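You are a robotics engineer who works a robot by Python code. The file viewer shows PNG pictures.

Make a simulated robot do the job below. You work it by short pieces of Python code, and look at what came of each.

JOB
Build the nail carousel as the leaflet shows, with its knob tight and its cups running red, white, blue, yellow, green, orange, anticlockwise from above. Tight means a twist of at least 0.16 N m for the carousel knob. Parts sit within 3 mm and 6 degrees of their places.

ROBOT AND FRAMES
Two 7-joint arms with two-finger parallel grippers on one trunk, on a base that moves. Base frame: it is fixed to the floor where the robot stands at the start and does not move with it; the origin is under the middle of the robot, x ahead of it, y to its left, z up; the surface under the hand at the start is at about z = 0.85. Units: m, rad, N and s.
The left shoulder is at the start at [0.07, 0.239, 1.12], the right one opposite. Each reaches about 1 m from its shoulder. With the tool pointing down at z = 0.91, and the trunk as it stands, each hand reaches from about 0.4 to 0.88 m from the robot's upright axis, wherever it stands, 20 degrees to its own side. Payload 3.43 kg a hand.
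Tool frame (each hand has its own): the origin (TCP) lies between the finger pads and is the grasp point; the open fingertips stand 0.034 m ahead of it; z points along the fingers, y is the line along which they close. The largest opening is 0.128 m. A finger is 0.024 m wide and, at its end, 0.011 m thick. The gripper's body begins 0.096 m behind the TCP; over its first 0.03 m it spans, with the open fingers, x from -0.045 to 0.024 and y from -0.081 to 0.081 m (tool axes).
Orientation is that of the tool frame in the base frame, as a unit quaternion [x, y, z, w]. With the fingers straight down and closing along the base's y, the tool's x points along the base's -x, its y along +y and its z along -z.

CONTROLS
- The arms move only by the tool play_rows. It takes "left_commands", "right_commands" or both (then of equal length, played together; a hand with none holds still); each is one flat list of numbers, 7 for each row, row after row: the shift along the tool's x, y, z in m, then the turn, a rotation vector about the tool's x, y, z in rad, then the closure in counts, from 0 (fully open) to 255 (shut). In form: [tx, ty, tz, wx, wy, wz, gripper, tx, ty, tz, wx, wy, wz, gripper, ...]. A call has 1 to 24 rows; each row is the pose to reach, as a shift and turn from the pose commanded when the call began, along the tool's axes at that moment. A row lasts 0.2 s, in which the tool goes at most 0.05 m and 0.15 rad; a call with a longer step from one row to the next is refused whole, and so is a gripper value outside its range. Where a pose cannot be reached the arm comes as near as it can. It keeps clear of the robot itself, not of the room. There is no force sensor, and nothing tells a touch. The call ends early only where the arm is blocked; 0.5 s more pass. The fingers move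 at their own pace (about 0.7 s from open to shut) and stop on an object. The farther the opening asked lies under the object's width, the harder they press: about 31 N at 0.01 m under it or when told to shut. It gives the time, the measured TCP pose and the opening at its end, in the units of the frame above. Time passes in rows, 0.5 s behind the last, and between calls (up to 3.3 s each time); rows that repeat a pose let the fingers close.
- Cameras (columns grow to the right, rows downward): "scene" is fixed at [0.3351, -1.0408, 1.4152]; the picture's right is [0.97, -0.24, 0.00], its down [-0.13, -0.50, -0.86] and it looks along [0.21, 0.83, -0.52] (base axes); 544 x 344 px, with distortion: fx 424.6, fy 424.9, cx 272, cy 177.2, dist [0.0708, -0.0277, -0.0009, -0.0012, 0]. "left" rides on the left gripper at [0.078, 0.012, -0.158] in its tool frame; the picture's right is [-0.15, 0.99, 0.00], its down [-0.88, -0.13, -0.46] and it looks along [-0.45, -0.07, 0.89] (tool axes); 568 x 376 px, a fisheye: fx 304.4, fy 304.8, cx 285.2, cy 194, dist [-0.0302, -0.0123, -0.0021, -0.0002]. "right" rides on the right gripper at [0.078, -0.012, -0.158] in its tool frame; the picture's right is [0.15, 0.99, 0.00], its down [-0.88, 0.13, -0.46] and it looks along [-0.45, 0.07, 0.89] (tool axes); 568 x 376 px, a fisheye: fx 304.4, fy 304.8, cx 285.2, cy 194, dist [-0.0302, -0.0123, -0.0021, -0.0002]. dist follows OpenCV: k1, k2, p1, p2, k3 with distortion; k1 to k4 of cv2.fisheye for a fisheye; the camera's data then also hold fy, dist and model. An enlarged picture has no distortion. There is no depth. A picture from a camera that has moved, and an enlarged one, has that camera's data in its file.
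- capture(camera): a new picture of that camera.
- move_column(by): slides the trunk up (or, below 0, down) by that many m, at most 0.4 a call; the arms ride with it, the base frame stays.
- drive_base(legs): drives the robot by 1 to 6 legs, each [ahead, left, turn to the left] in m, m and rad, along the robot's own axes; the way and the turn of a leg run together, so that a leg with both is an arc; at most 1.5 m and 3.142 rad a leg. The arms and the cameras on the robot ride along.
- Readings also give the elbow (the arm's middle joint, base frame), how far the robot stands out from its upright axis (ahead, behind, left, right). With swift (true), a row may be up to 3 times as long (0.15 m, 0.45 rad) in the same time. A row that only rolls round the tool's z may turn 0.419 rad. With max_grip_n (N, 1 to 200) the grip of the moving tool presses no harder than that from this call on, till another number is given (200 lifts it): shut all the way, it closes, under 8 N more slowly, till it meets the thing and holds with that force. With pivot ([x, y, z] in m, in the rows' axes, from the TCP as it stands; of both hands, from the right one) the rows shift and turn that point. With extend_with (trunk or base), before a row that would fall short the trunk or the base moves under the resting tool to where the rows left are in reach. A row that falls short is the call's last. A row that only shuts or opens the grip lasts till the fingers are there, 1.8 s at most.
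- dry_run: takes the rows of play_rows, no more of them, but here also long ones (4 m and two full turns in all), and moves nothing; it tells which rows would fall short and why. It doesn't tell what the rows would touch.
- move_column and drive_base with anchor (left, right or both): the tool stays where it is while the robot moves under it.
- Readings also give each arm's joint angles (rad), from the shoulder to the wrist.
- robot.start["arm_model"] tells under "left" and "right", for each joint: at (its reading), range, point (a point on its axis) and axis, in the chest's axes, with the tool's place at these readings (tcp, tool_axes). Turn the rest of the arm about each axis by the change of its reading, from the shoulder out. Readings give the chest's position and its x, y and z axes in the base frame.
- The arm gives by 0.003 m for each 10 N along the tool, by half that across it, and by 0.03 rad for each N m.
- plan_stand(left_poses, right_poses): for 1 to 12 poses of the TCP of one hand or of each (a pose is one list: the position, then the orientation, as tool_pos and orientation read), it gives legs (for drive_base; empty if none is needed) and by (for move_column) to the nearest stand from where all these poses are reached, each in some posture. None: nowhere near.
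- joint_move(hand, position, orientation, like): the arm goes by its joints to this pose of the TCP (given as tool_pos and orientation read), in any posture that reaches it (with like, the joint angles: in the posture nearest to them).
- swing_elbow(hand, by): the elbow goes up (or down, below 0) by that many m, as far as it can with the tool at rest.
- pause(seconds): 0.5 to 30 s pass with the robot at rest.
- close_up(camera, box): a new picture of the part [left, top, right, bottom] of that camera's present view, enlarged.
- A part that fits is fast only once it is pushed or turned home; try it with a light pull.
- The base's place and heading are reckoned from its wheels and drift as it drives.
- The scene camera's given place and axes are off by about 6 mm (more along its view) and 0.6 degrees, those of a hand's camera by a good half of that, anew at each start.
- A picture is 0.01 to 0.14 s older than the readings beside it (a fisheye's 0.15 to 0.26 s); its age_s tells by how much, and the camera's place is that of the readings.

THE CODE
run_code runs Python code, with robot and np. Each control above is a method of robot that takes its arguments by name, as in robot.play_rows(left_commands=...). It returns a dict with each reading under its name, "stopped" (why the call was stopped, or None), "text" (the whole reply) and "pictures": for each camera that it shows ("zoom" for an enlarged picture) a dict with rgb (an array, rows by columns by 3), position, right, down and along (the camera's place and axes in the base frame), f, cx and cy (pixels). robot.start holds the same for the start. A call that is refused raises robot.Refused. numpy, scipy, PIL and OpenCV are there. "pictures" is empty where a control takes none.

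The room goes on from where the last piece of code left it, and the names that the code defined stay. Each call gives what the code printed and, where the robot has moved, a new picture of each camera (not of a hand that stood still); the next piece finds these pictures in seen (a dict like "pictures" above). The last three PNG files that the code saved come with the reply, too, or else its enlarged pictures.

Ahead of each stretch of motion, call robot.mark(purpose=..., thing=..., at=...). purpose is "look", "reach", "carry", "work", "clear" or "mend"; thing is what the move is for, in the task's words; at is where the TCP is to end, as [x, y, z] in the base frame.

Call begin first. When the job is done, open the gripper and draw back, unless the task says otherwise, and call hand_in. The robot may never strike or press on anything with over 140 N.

Request:
begin()

```text
The code runs in /workdir/runs/start0.
clock: 0.0
left_tool_pos: [0.6772, 0.0258, 1.1016]
left_orientation: [-0.001, 1.0, 0.001, 0.0]
left_grip_width: 0.128
left_joint angles: [1.723, 0.15, -1.175, 1.169, 1.546, -2.012, 1.044]
left_elbow: [0.489, 0.2747, 1.194]
right_tool_pos: [0.4599, -0.3887, 1.1641]
right_orientation: [0.0, 1.0, 0.001, -0.001]
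right_grip_width: 0.1278
right_joint angles: [-0.183, 2.328, 0.433, 1.913, 2.323, -1.468, 0.545]
right_elbow: [0.1545, -0.5404, 1.415]
trunk travel left (down, up): [-0.6, 0.34]
robot x, y, heading: [0.0009, 0.0039, -0.001]
stands out: [0.733, 0.299, 0.357, 0.631]
chest position: [0.0047, -0.0014, 1.1196]
chest axes: [[1.0, 0.0, -0.0038], [0.0, 1.0, 0.0014], [0.0038, -0.0014, 1.0]]
at 0 s; pictures: scene, right, left
```

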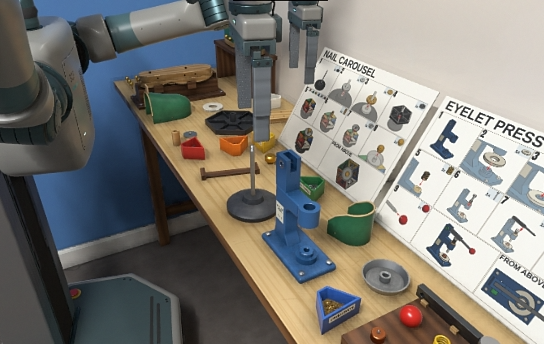

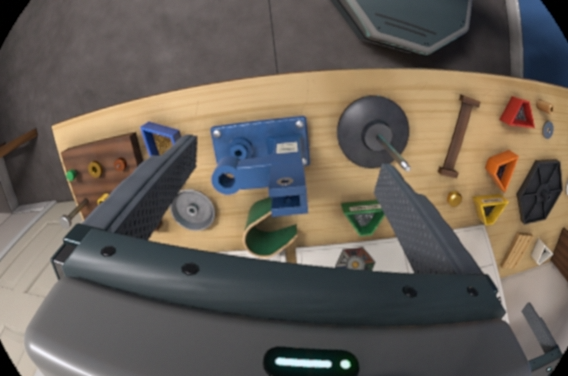

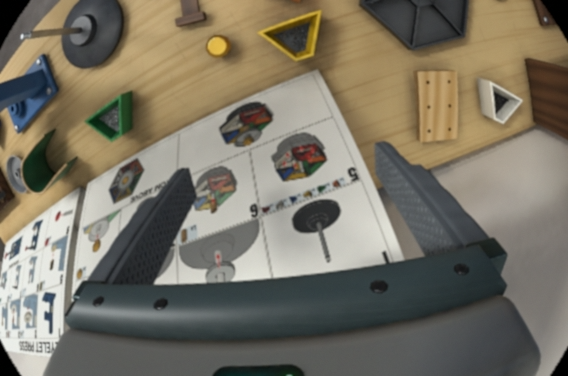

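```python
print(robot.start.keys())
for k,v in robot.start['pictures'].items():
    print(k,{a:b for a,b in v.items() if a!='rgb'})
print(robot.start['arm_model'])
r=robot.close_up(camera='scene',box=[275,40,445,210])
print({a:b for a,b in r['pictures']['zoom'].items() if a!='rgb'}, r['pictures']['zoom']['rgb'].shape)
r=robot.close_up(camera='scene',box=[130,60,300,200])
```

```text
dict_keys(['stopped', 'text', 'clock', 'left_tool_pos', 'left_orientation', 'left_grip_width', 'left_joint angles', 'left_elbow', 'right_tool_pos', 'right_orientation', 'right_grip_width', 'right_joint angles', 'right_elbow', 'trunk travel left (down, up)', 'robot x, y, heading', 'stands out', 'chest position', 'chest axes', 'pictures', 'arm_model'])
scene {'position': array([ 0.3351, -1.0408,  1.4152]), 'right': array([ 0.9703, -0.2418,  0.    ]), 'down': array([-0.1253, -0.5029, -0.8552]), 'along': array([ 0.2068,  0.8298, -0.5183]), 'f': 424.6, 'cx': 272.0, 'cy': 177.2, 'fy': 424.9, 'dist': array([ 0.0708, -0.0277, -0.0009, -0.0012,  0.    ]), 'model': 'radial', 'age_s': 0.062}
right {'position': array([ 0.3824, -0.4008,  1.3215]), 'right': array([-0.1466,  0.9892,  0.0018]), 'down': array([0.8813, 0.1298, 0.4542]), 'along': array([ 0.4491,  0.0682, -0.8909]), 'f': 304.4, 'cx': 285.2, 'cy': 194.0, 'fy': 304.8, 'dist': array([-0.0302, -0.0123, -0.0021, -0.0002]), 'model': 'fisheye', 'age_s': 0.204}
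left {'position': array([0.5995, 0.0349, 1.2608]), 'right': array([1.450e-01, 9.894e-01, 4.000e-04]), 'down': array([ 0.8812, -0.1294,  0.4548]), 'along': array([ 0.4501, -0.0655, -0.8906]), 'f': 304.4, 'cx': 285.2, 'cy': 194.0, 'fy': 304.8, 'dist': array([-0.0302, -0.0123, -0.0021, -0.0002]), 'model': 'fisheye', 'age_s': 0.155}
{'left': {'at': [1.72316, 0.1501, -1.17461, 1.16885, 1.54706, -2.01271, 1.04441], 'range': [[-1.15192, 2.96706], [-0.40143, 2.56563], [-2.56563, 2.56563], [0.03491, 2.51327], [-2.86234, 2.86234], [-2.00713, 2.00713], [-3.00197, 3.00197]], 'point': [[0.0657, 0.1649, 0.0004], [0.0657, 0.241, 0.0003], [0.1912, 0.2602, 0.02], [0.4866, 0.2754, 0.0792], [0.5637, 0.2075, 0.1252], [0.6672, 0.0288, 0.224], [0.6676, 0.0288, 0.169]], 'axis': [[0.0, -1.0, 0.0014], [-0.1555, 0.0014, 0.9878], [-0.9767, -0.1497, -0.1535], [0.2004, -0.3828, -0.9018], [-0.4523, 0.7804, -0.4318], [-0.864, -0.5034, -0.0048], [-0.0064, 0.0016, 1.0]], 'slides': [False, False, False, False, False, False, False], 'tcp': [0.6687, 0.0285, -0.012], 'tool_axes': [[-1.0, -0.0011, -0.0064], [-0.0011, 1.0, -0.0016], [0.0064, -0.0016, -1.0]]}, 'right': {'at': [-0.18343, 2.32827, 0.43319, 1.91236, 2.32373, -1.46852, 0.54384], 'range': [[-1.15192, 2.96706], [-0.40143, 2.56563], [-2.56563, 2.56563], [0.03491, 2.51327], [-2.86234, 2.86234], [-2.00713, 2.00713], [-3.00197, 3.00197]], 'point': [[0.0657, -0.1617, 0.0008], [0.0657, -0.2379, 0.0009], [0.0815, -0.3311, 0.088], [0.1492, -0.5393, 0.2955], [0.2551, -0.503, 0.3073], [0.45, -0.3851, 0.2851], [0.4504, -0.3852, 0.2301]], 'axis': [[0.0, -1.0, 0.0014], [-0.9839, 0.0003, 0.1787], [0.1228, -0.7256, 0.6771], [-0.2951, 0.6247, 0.723], [0.8516, 0.515, -0.0973], [0.5179, -0.8555, 0.0047], [0.0066, -0.0015, -1.0]], 'slides': [False, False, False, False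, False, False, False], 'tcp': [0.4516, -0.3855, 0.0491], 'tool_axes': [[-1.0, -0.0006, -0.0066], [-0.0005, 1.0, -0.0015], [0.0066, -0.0015, -1.0]]}}
{'position': array([ 0.3351, -1.0408,  1.4152]), 'right': array([ 0.9703, -0.2418,  0.    ]), 'down': array([-0.1253, -0.5029, -0.8552]), 'along': array([ 0.2068,  0.8298, -0.5183]), 'f': 869.4, 'cx': 93.4, 'cy': 278.4, 'age_s': 0.062} (346, 544, 3)
at 0 s; pictures: 002_zoom.png, 003_zoom.png
```

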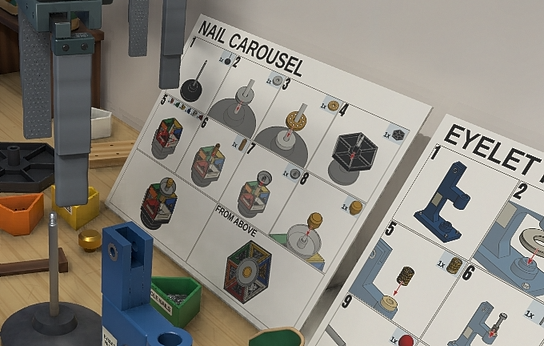

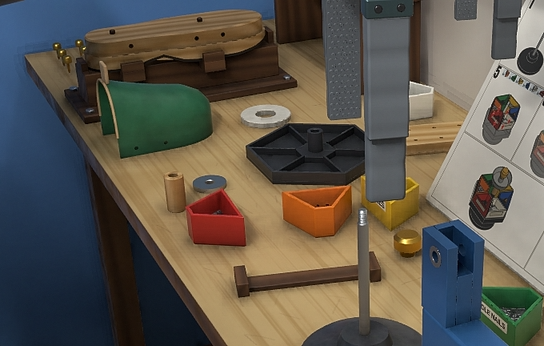

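```python
from PIL import Image
def zoom(cam,box,name=None,sc=2):
    r=robot.close_up(camera=cam,box=box)
    p=r['pictures']['zoom']
    im=Image.fromarray(p['rgb'])
    if name:
        im.resize((im.width*sc,im.height*sc),Image.LANCZOS).save(name)
    return p
z=zoom('scene',[305,50,395,110],'a.png')
z=zoom('scene',[360,70,450,130],'b.png')
z=zoom('scene',[285,90,375,150],'c.png')
```

```text
at 0 s; pictures: a.png, b.png, c.png
```

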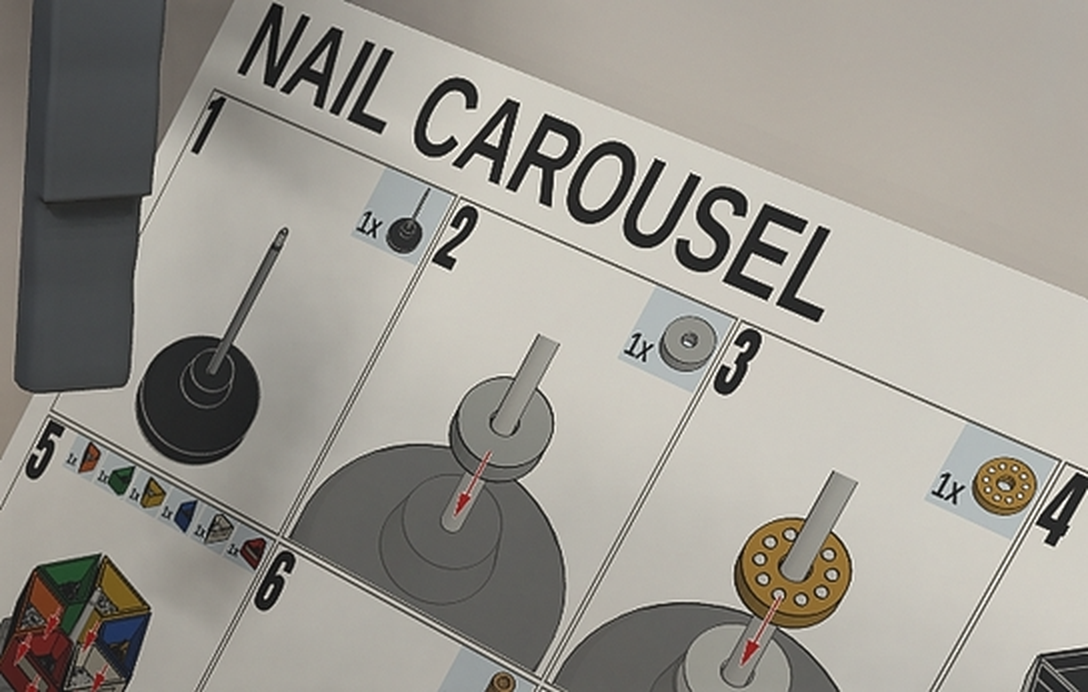

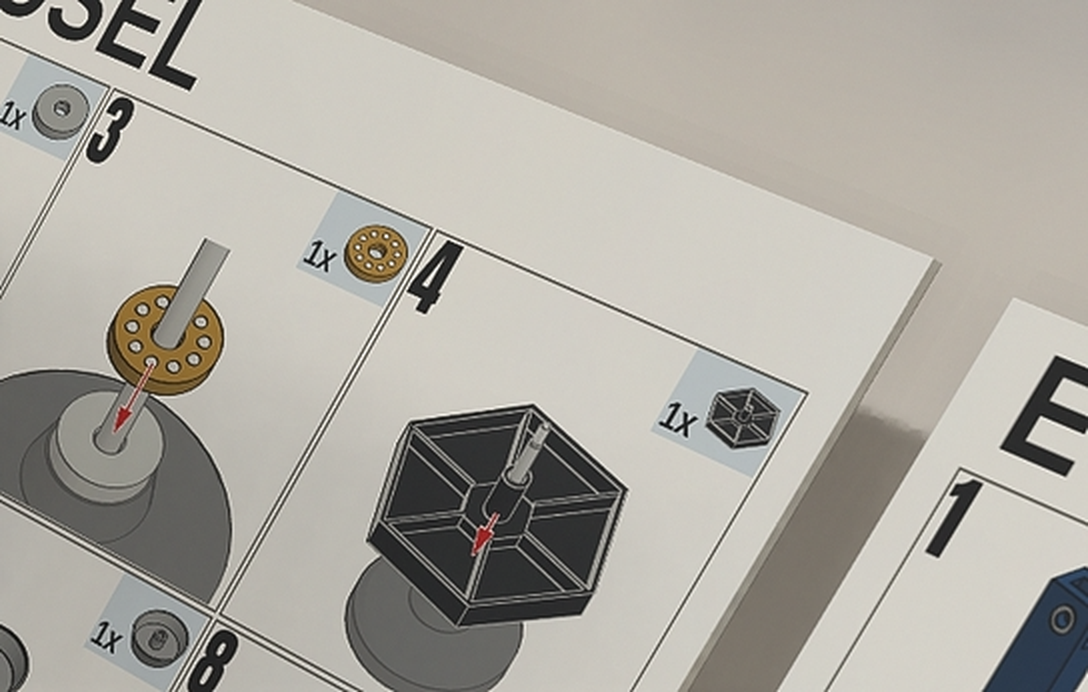

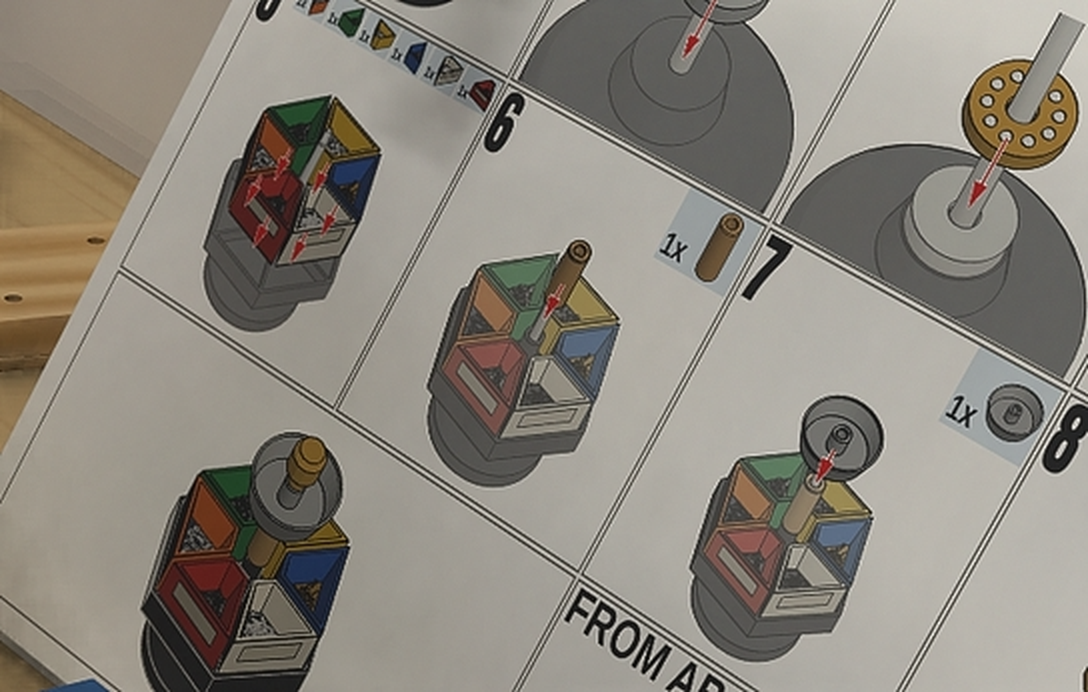

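```python
z=zoom('scene',[335,110,425,170],'a.png')
z=zoom('scene',[300,135,390,195],'b.png')
z=zoom('left',[170,90,380,230],'c.png')
```

```text
at 0 s; pictures: a.png, b.png, c.png
```

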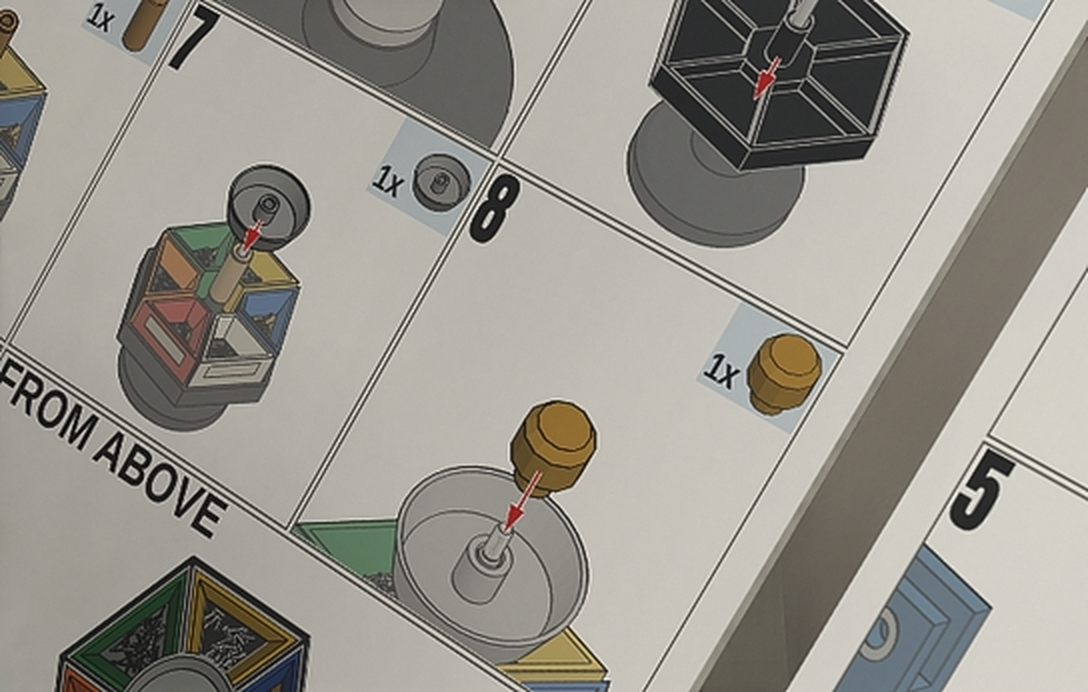

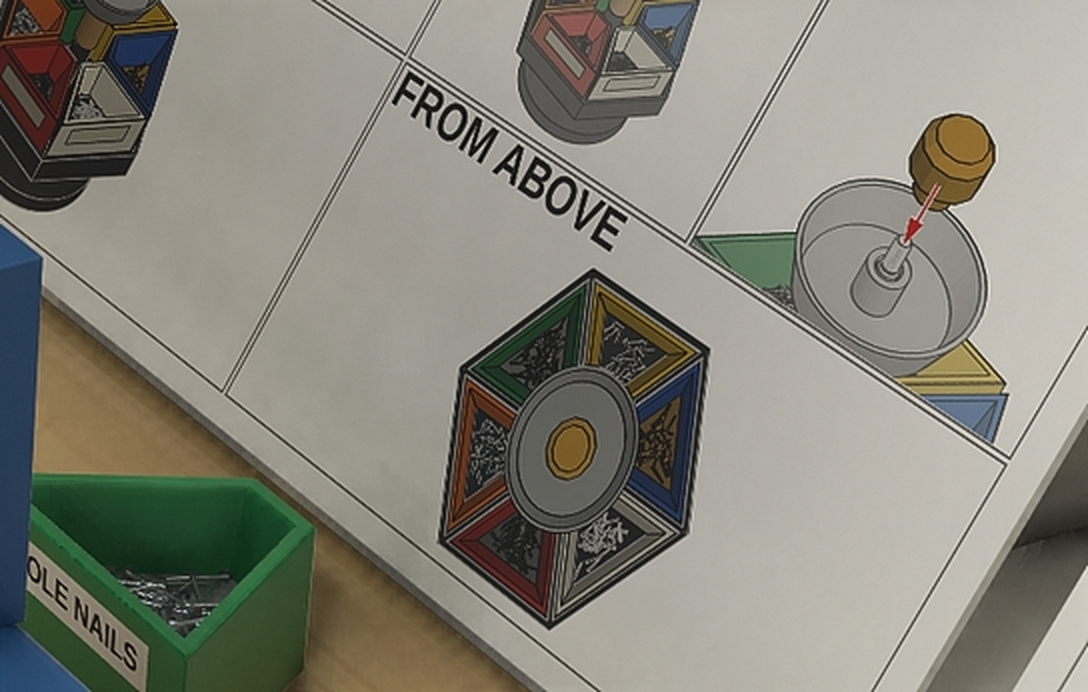

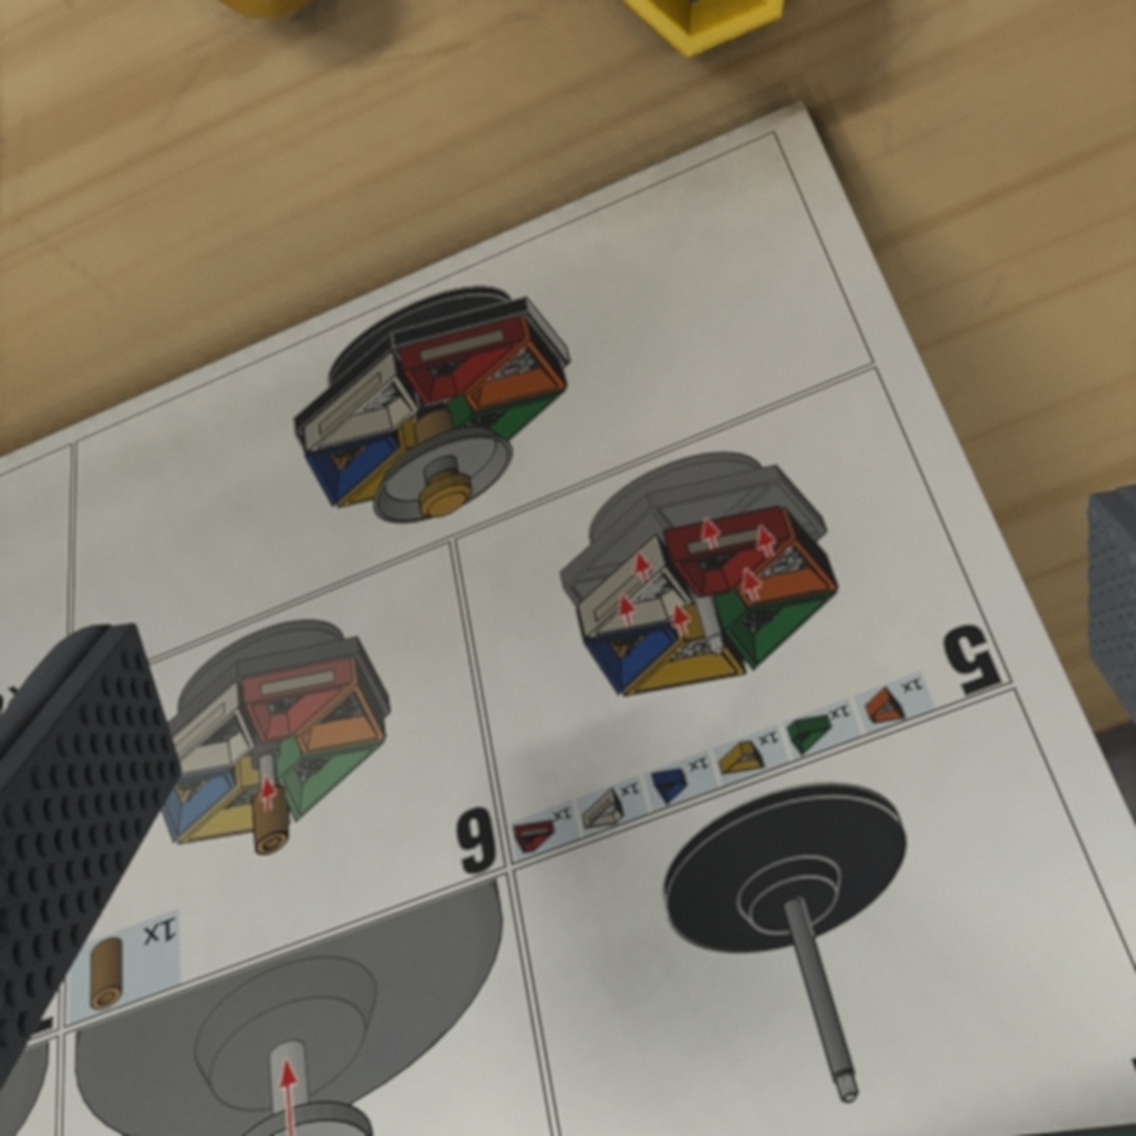

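```python
z=zoom('scene',[150,90,250,170],'a.png')
z=zoom('scene',[300,250,420,340],'b.png')
z=zoom('scene',[370,280,490,344],'c.png')
```

```text
at 0 s; pictures: a.png, b.png, c.png
```

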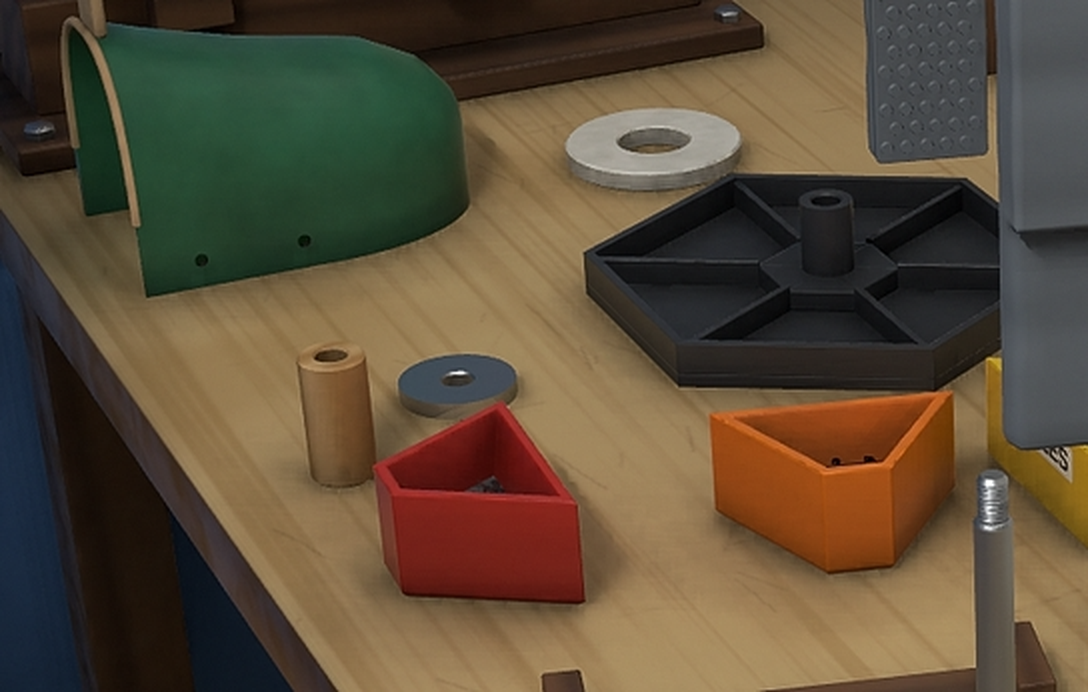

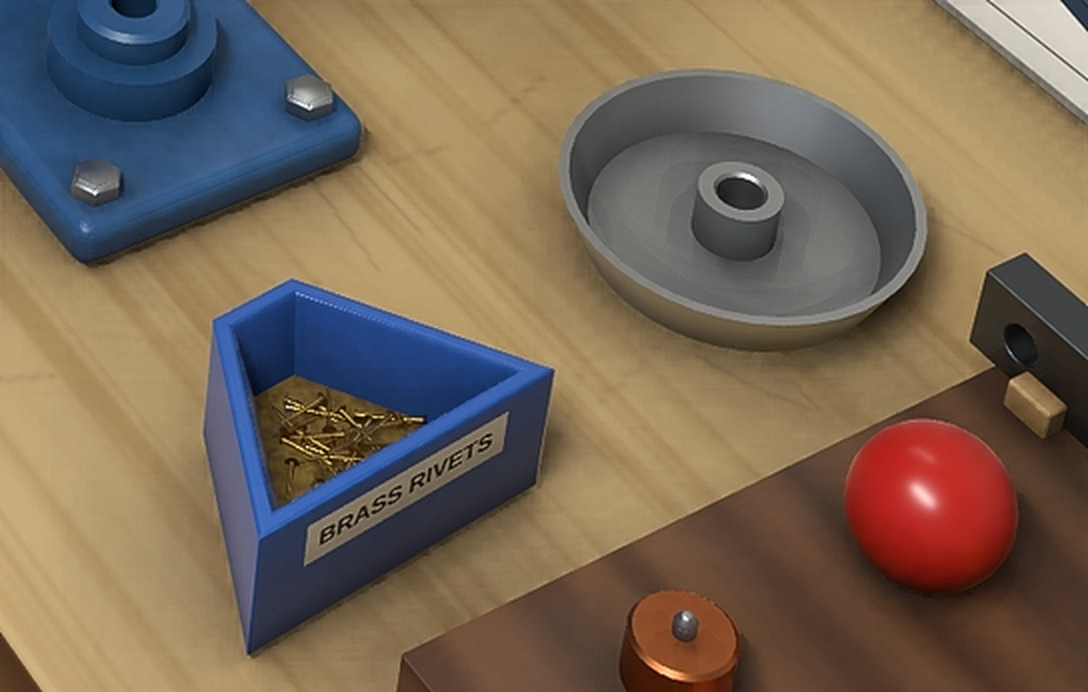

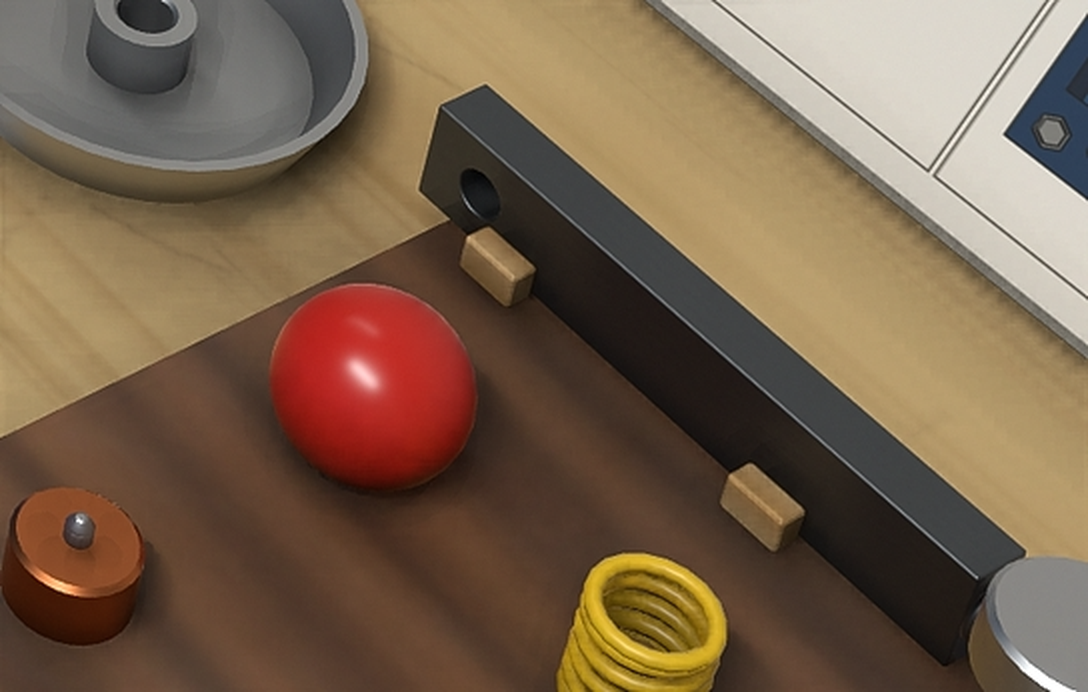

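```python
z=zoom('right',[40,100,230,250],'a.png',1)
z=zoom('right',[320,70,480,250],'b.png',1)
z=zoom('right',[440,70,568,270],'c.png',1)
```

```text
at 0 s; pictures: a.png, b.png, c.png
```

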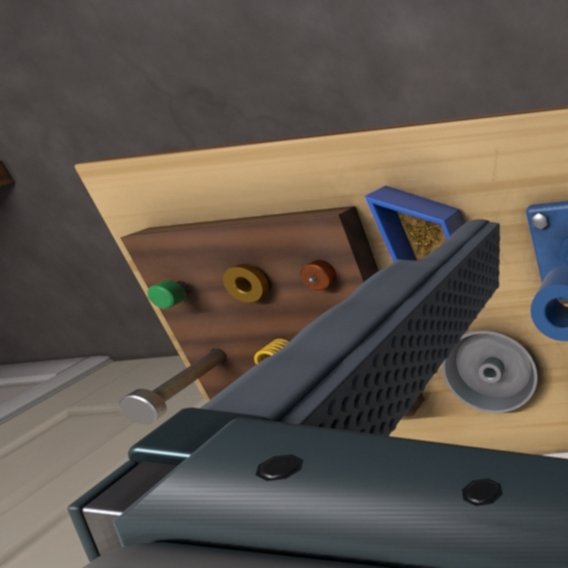

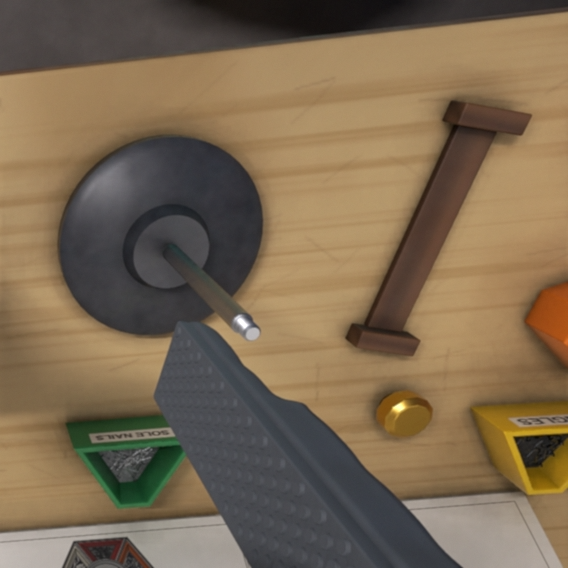

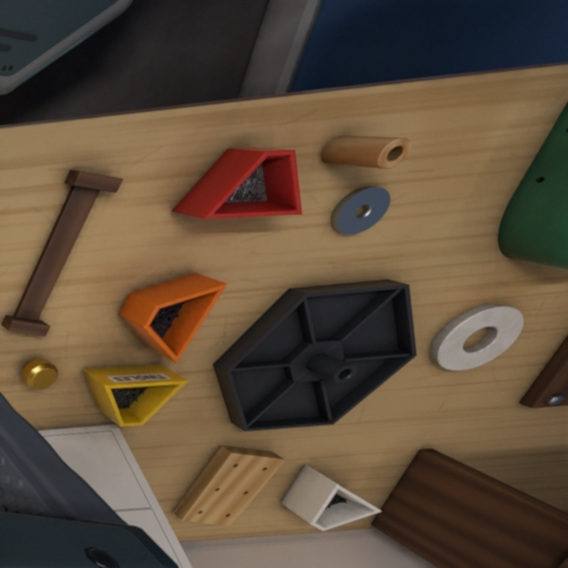

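```python
z=zoom('right',[190,100,340,280],'a.png',2)
z=zoom('left',[0,0,190,220],'b.png',2)
z=zoom('left',[350,0,568,190],'c.png',2)
```

```text
at 0 s; pictures: a.png, b.png, c.png
```

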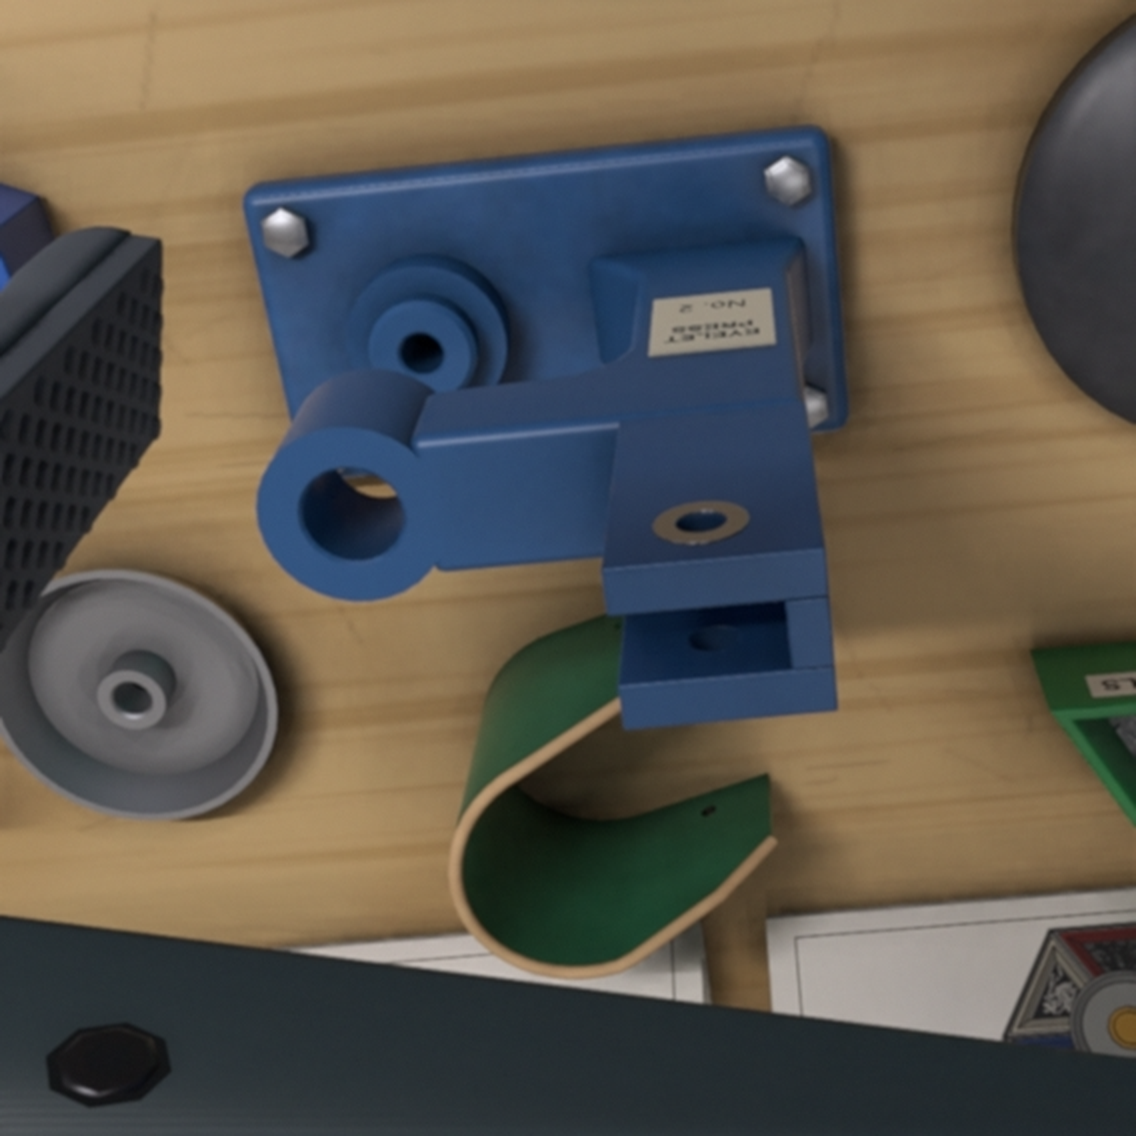

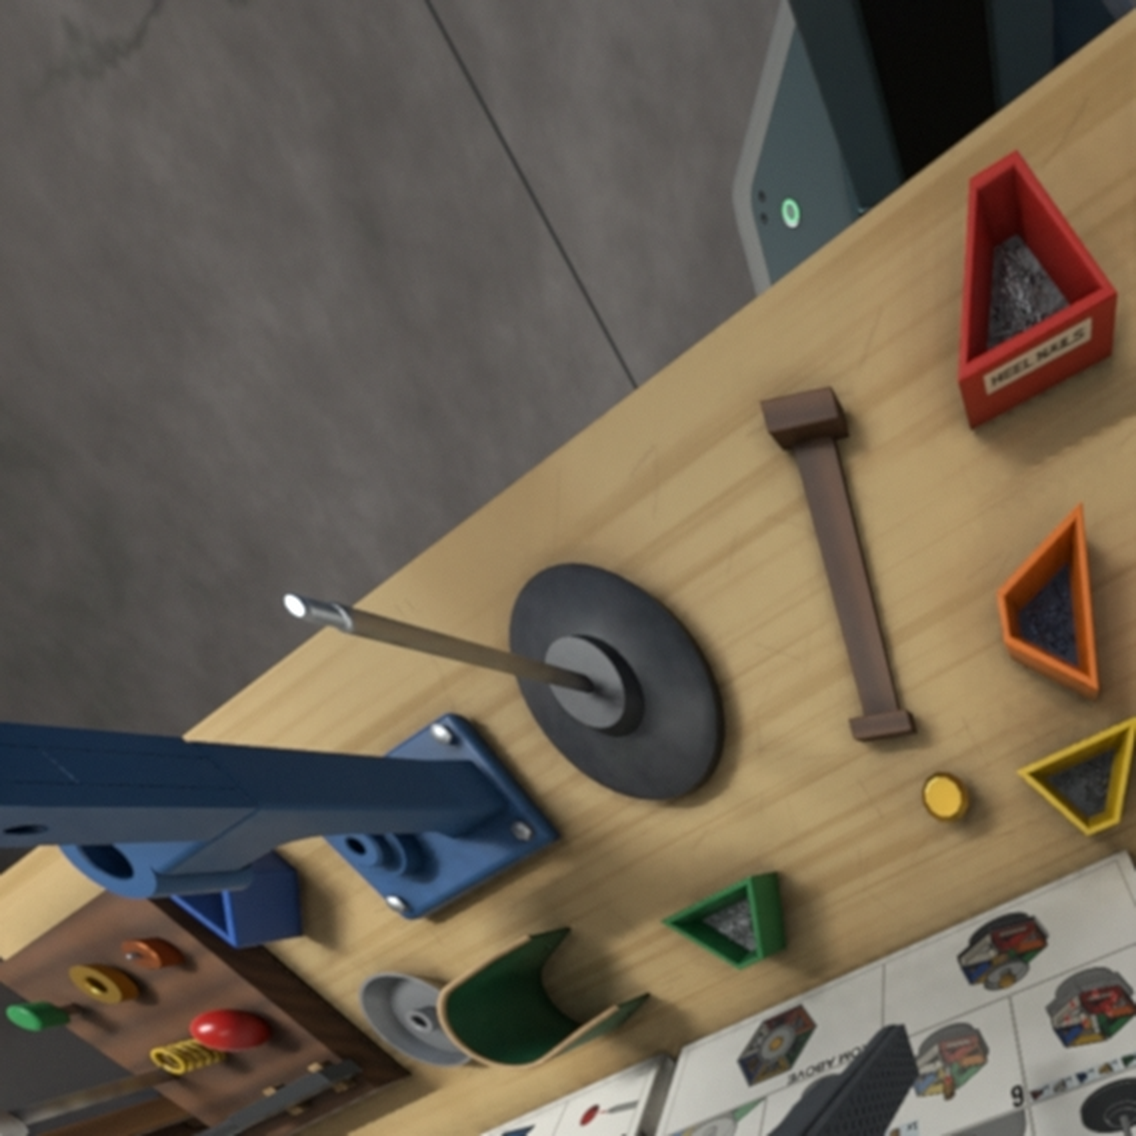

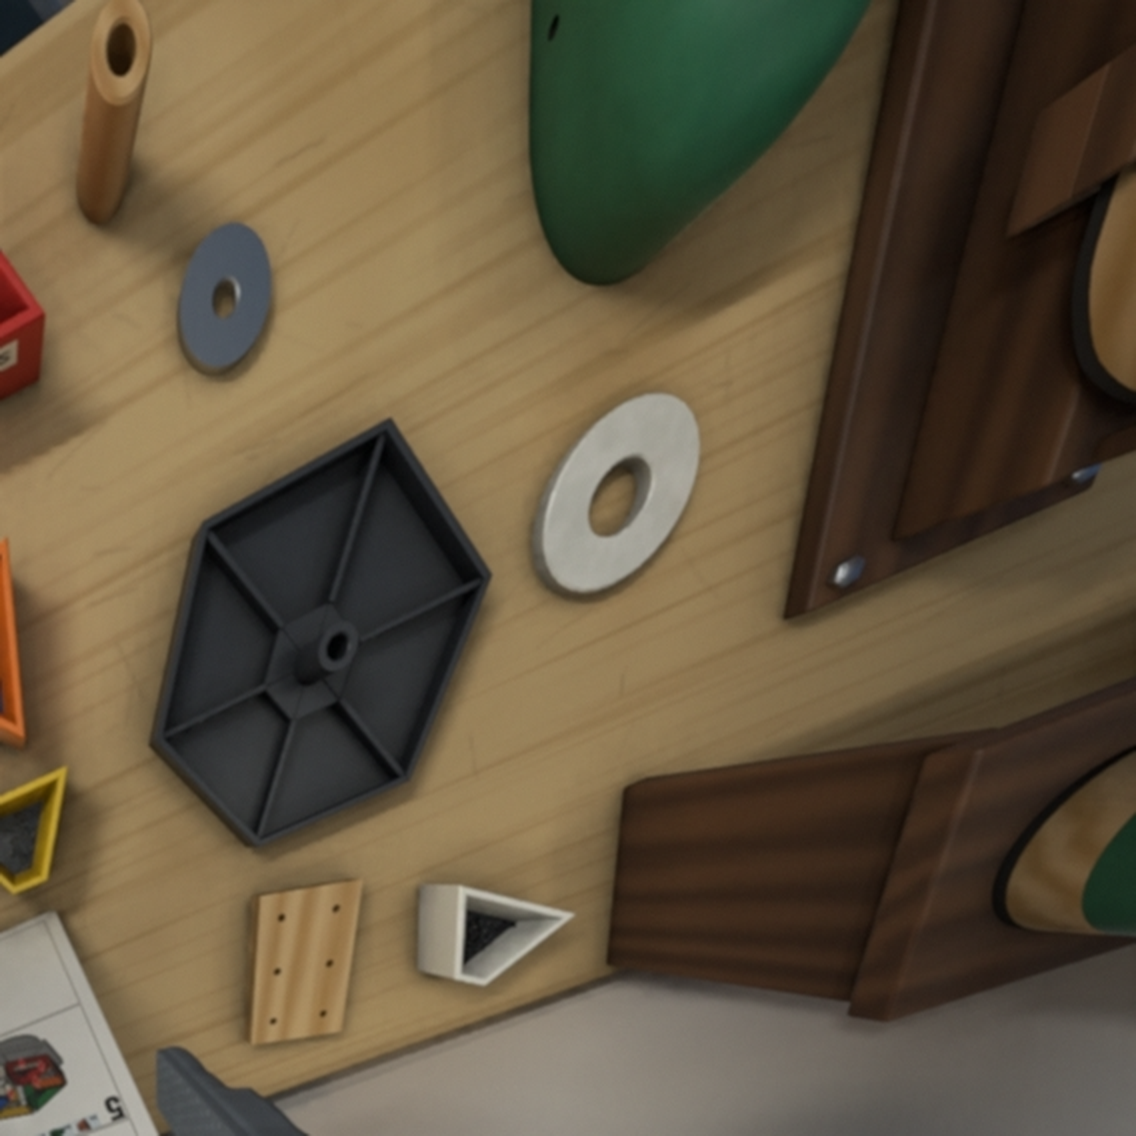

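```python
z=zoom('scene',[105,45,225,125],'a.png',2)
z=zoom('scene',[200,30,320,150],'b.png',2)
z=zoom('scene',[270,160,400,260],'c.png',2)
```

```text
at 0 s; pictures: a.png, b.png, c.png
```

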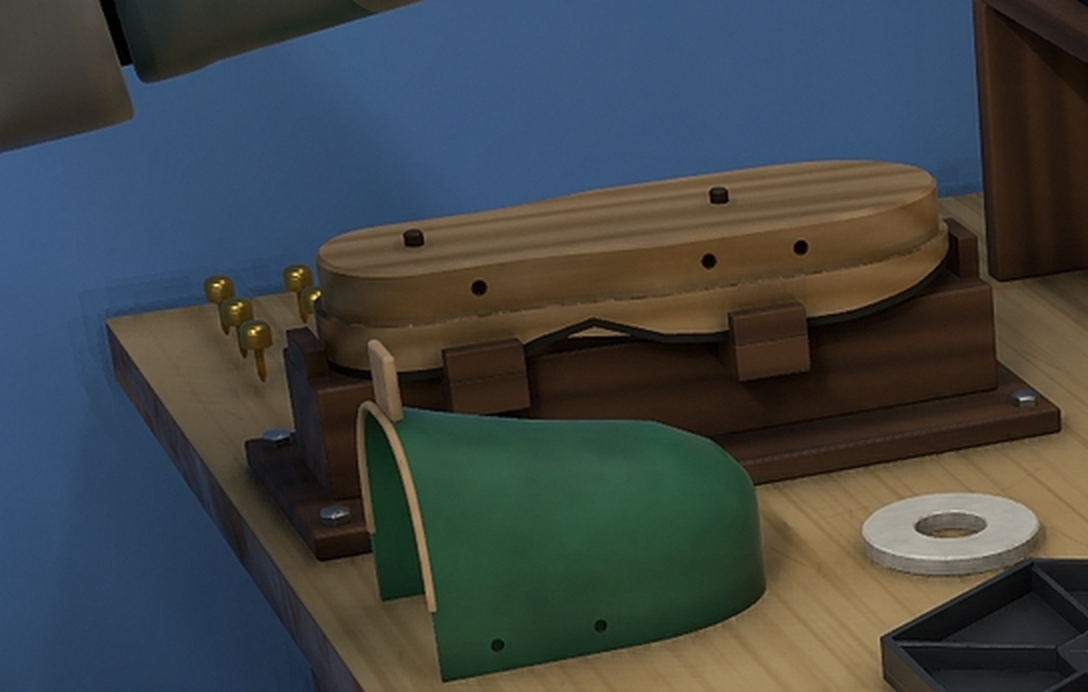

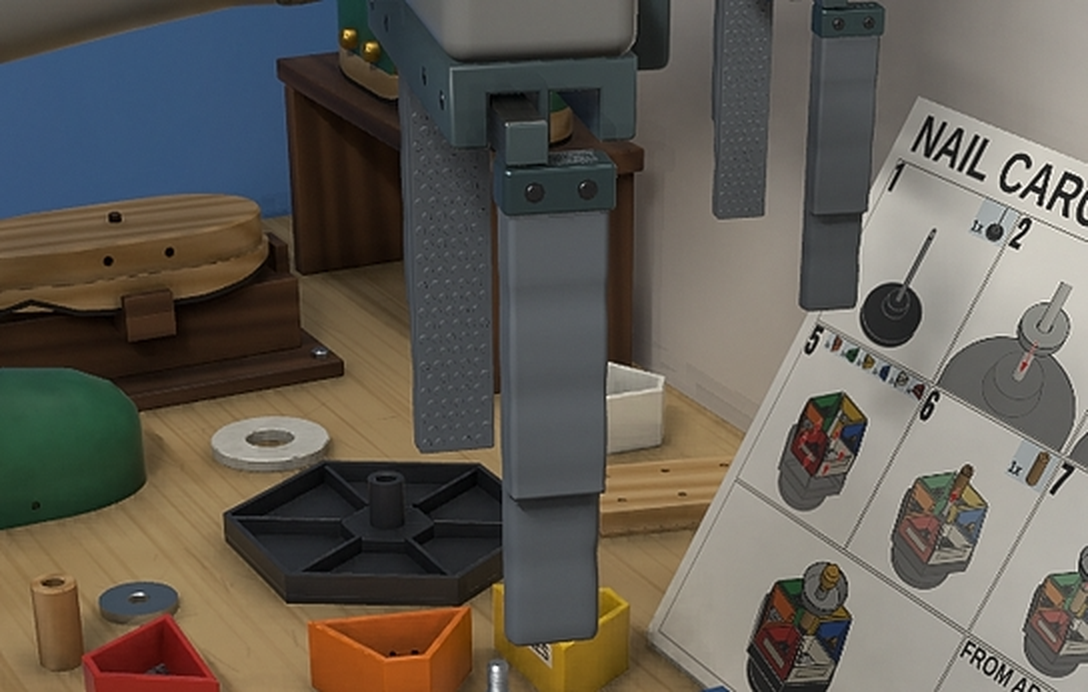

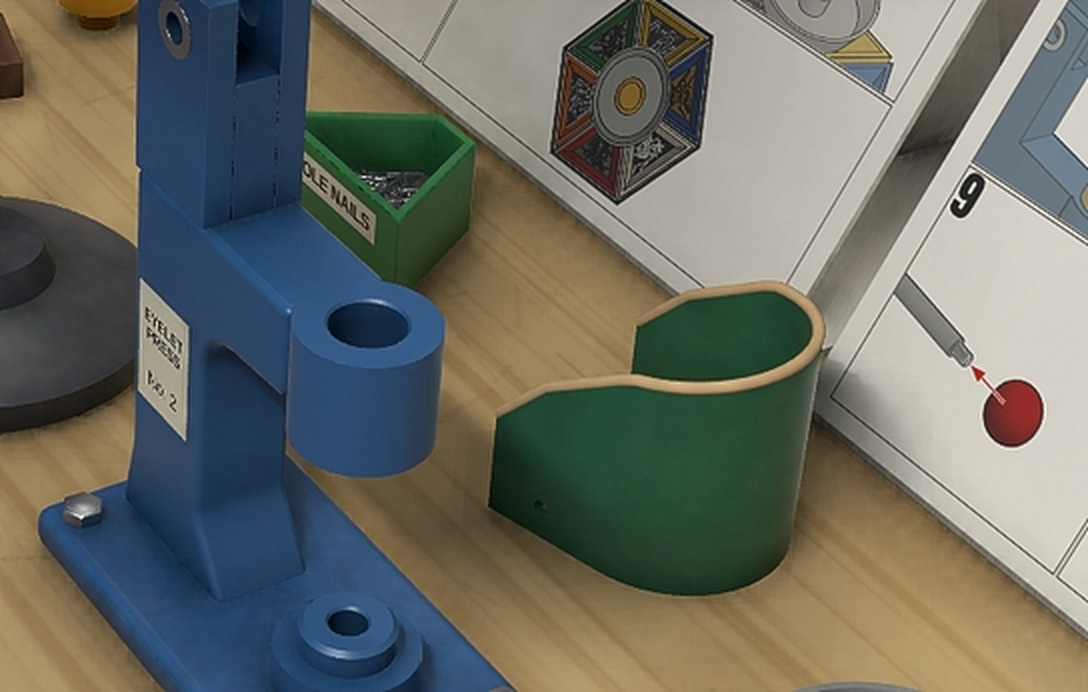

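```python
z=zoom('scene',[385,90,544,220],'a.png',2)
z=zoom('scene',[385,190,544,344],'b.png',2)
z=zoom('right',[55,135,135,215],'c.png',2)
```

```text
at 0 s; pictures: a.png, b.png, c.png
```

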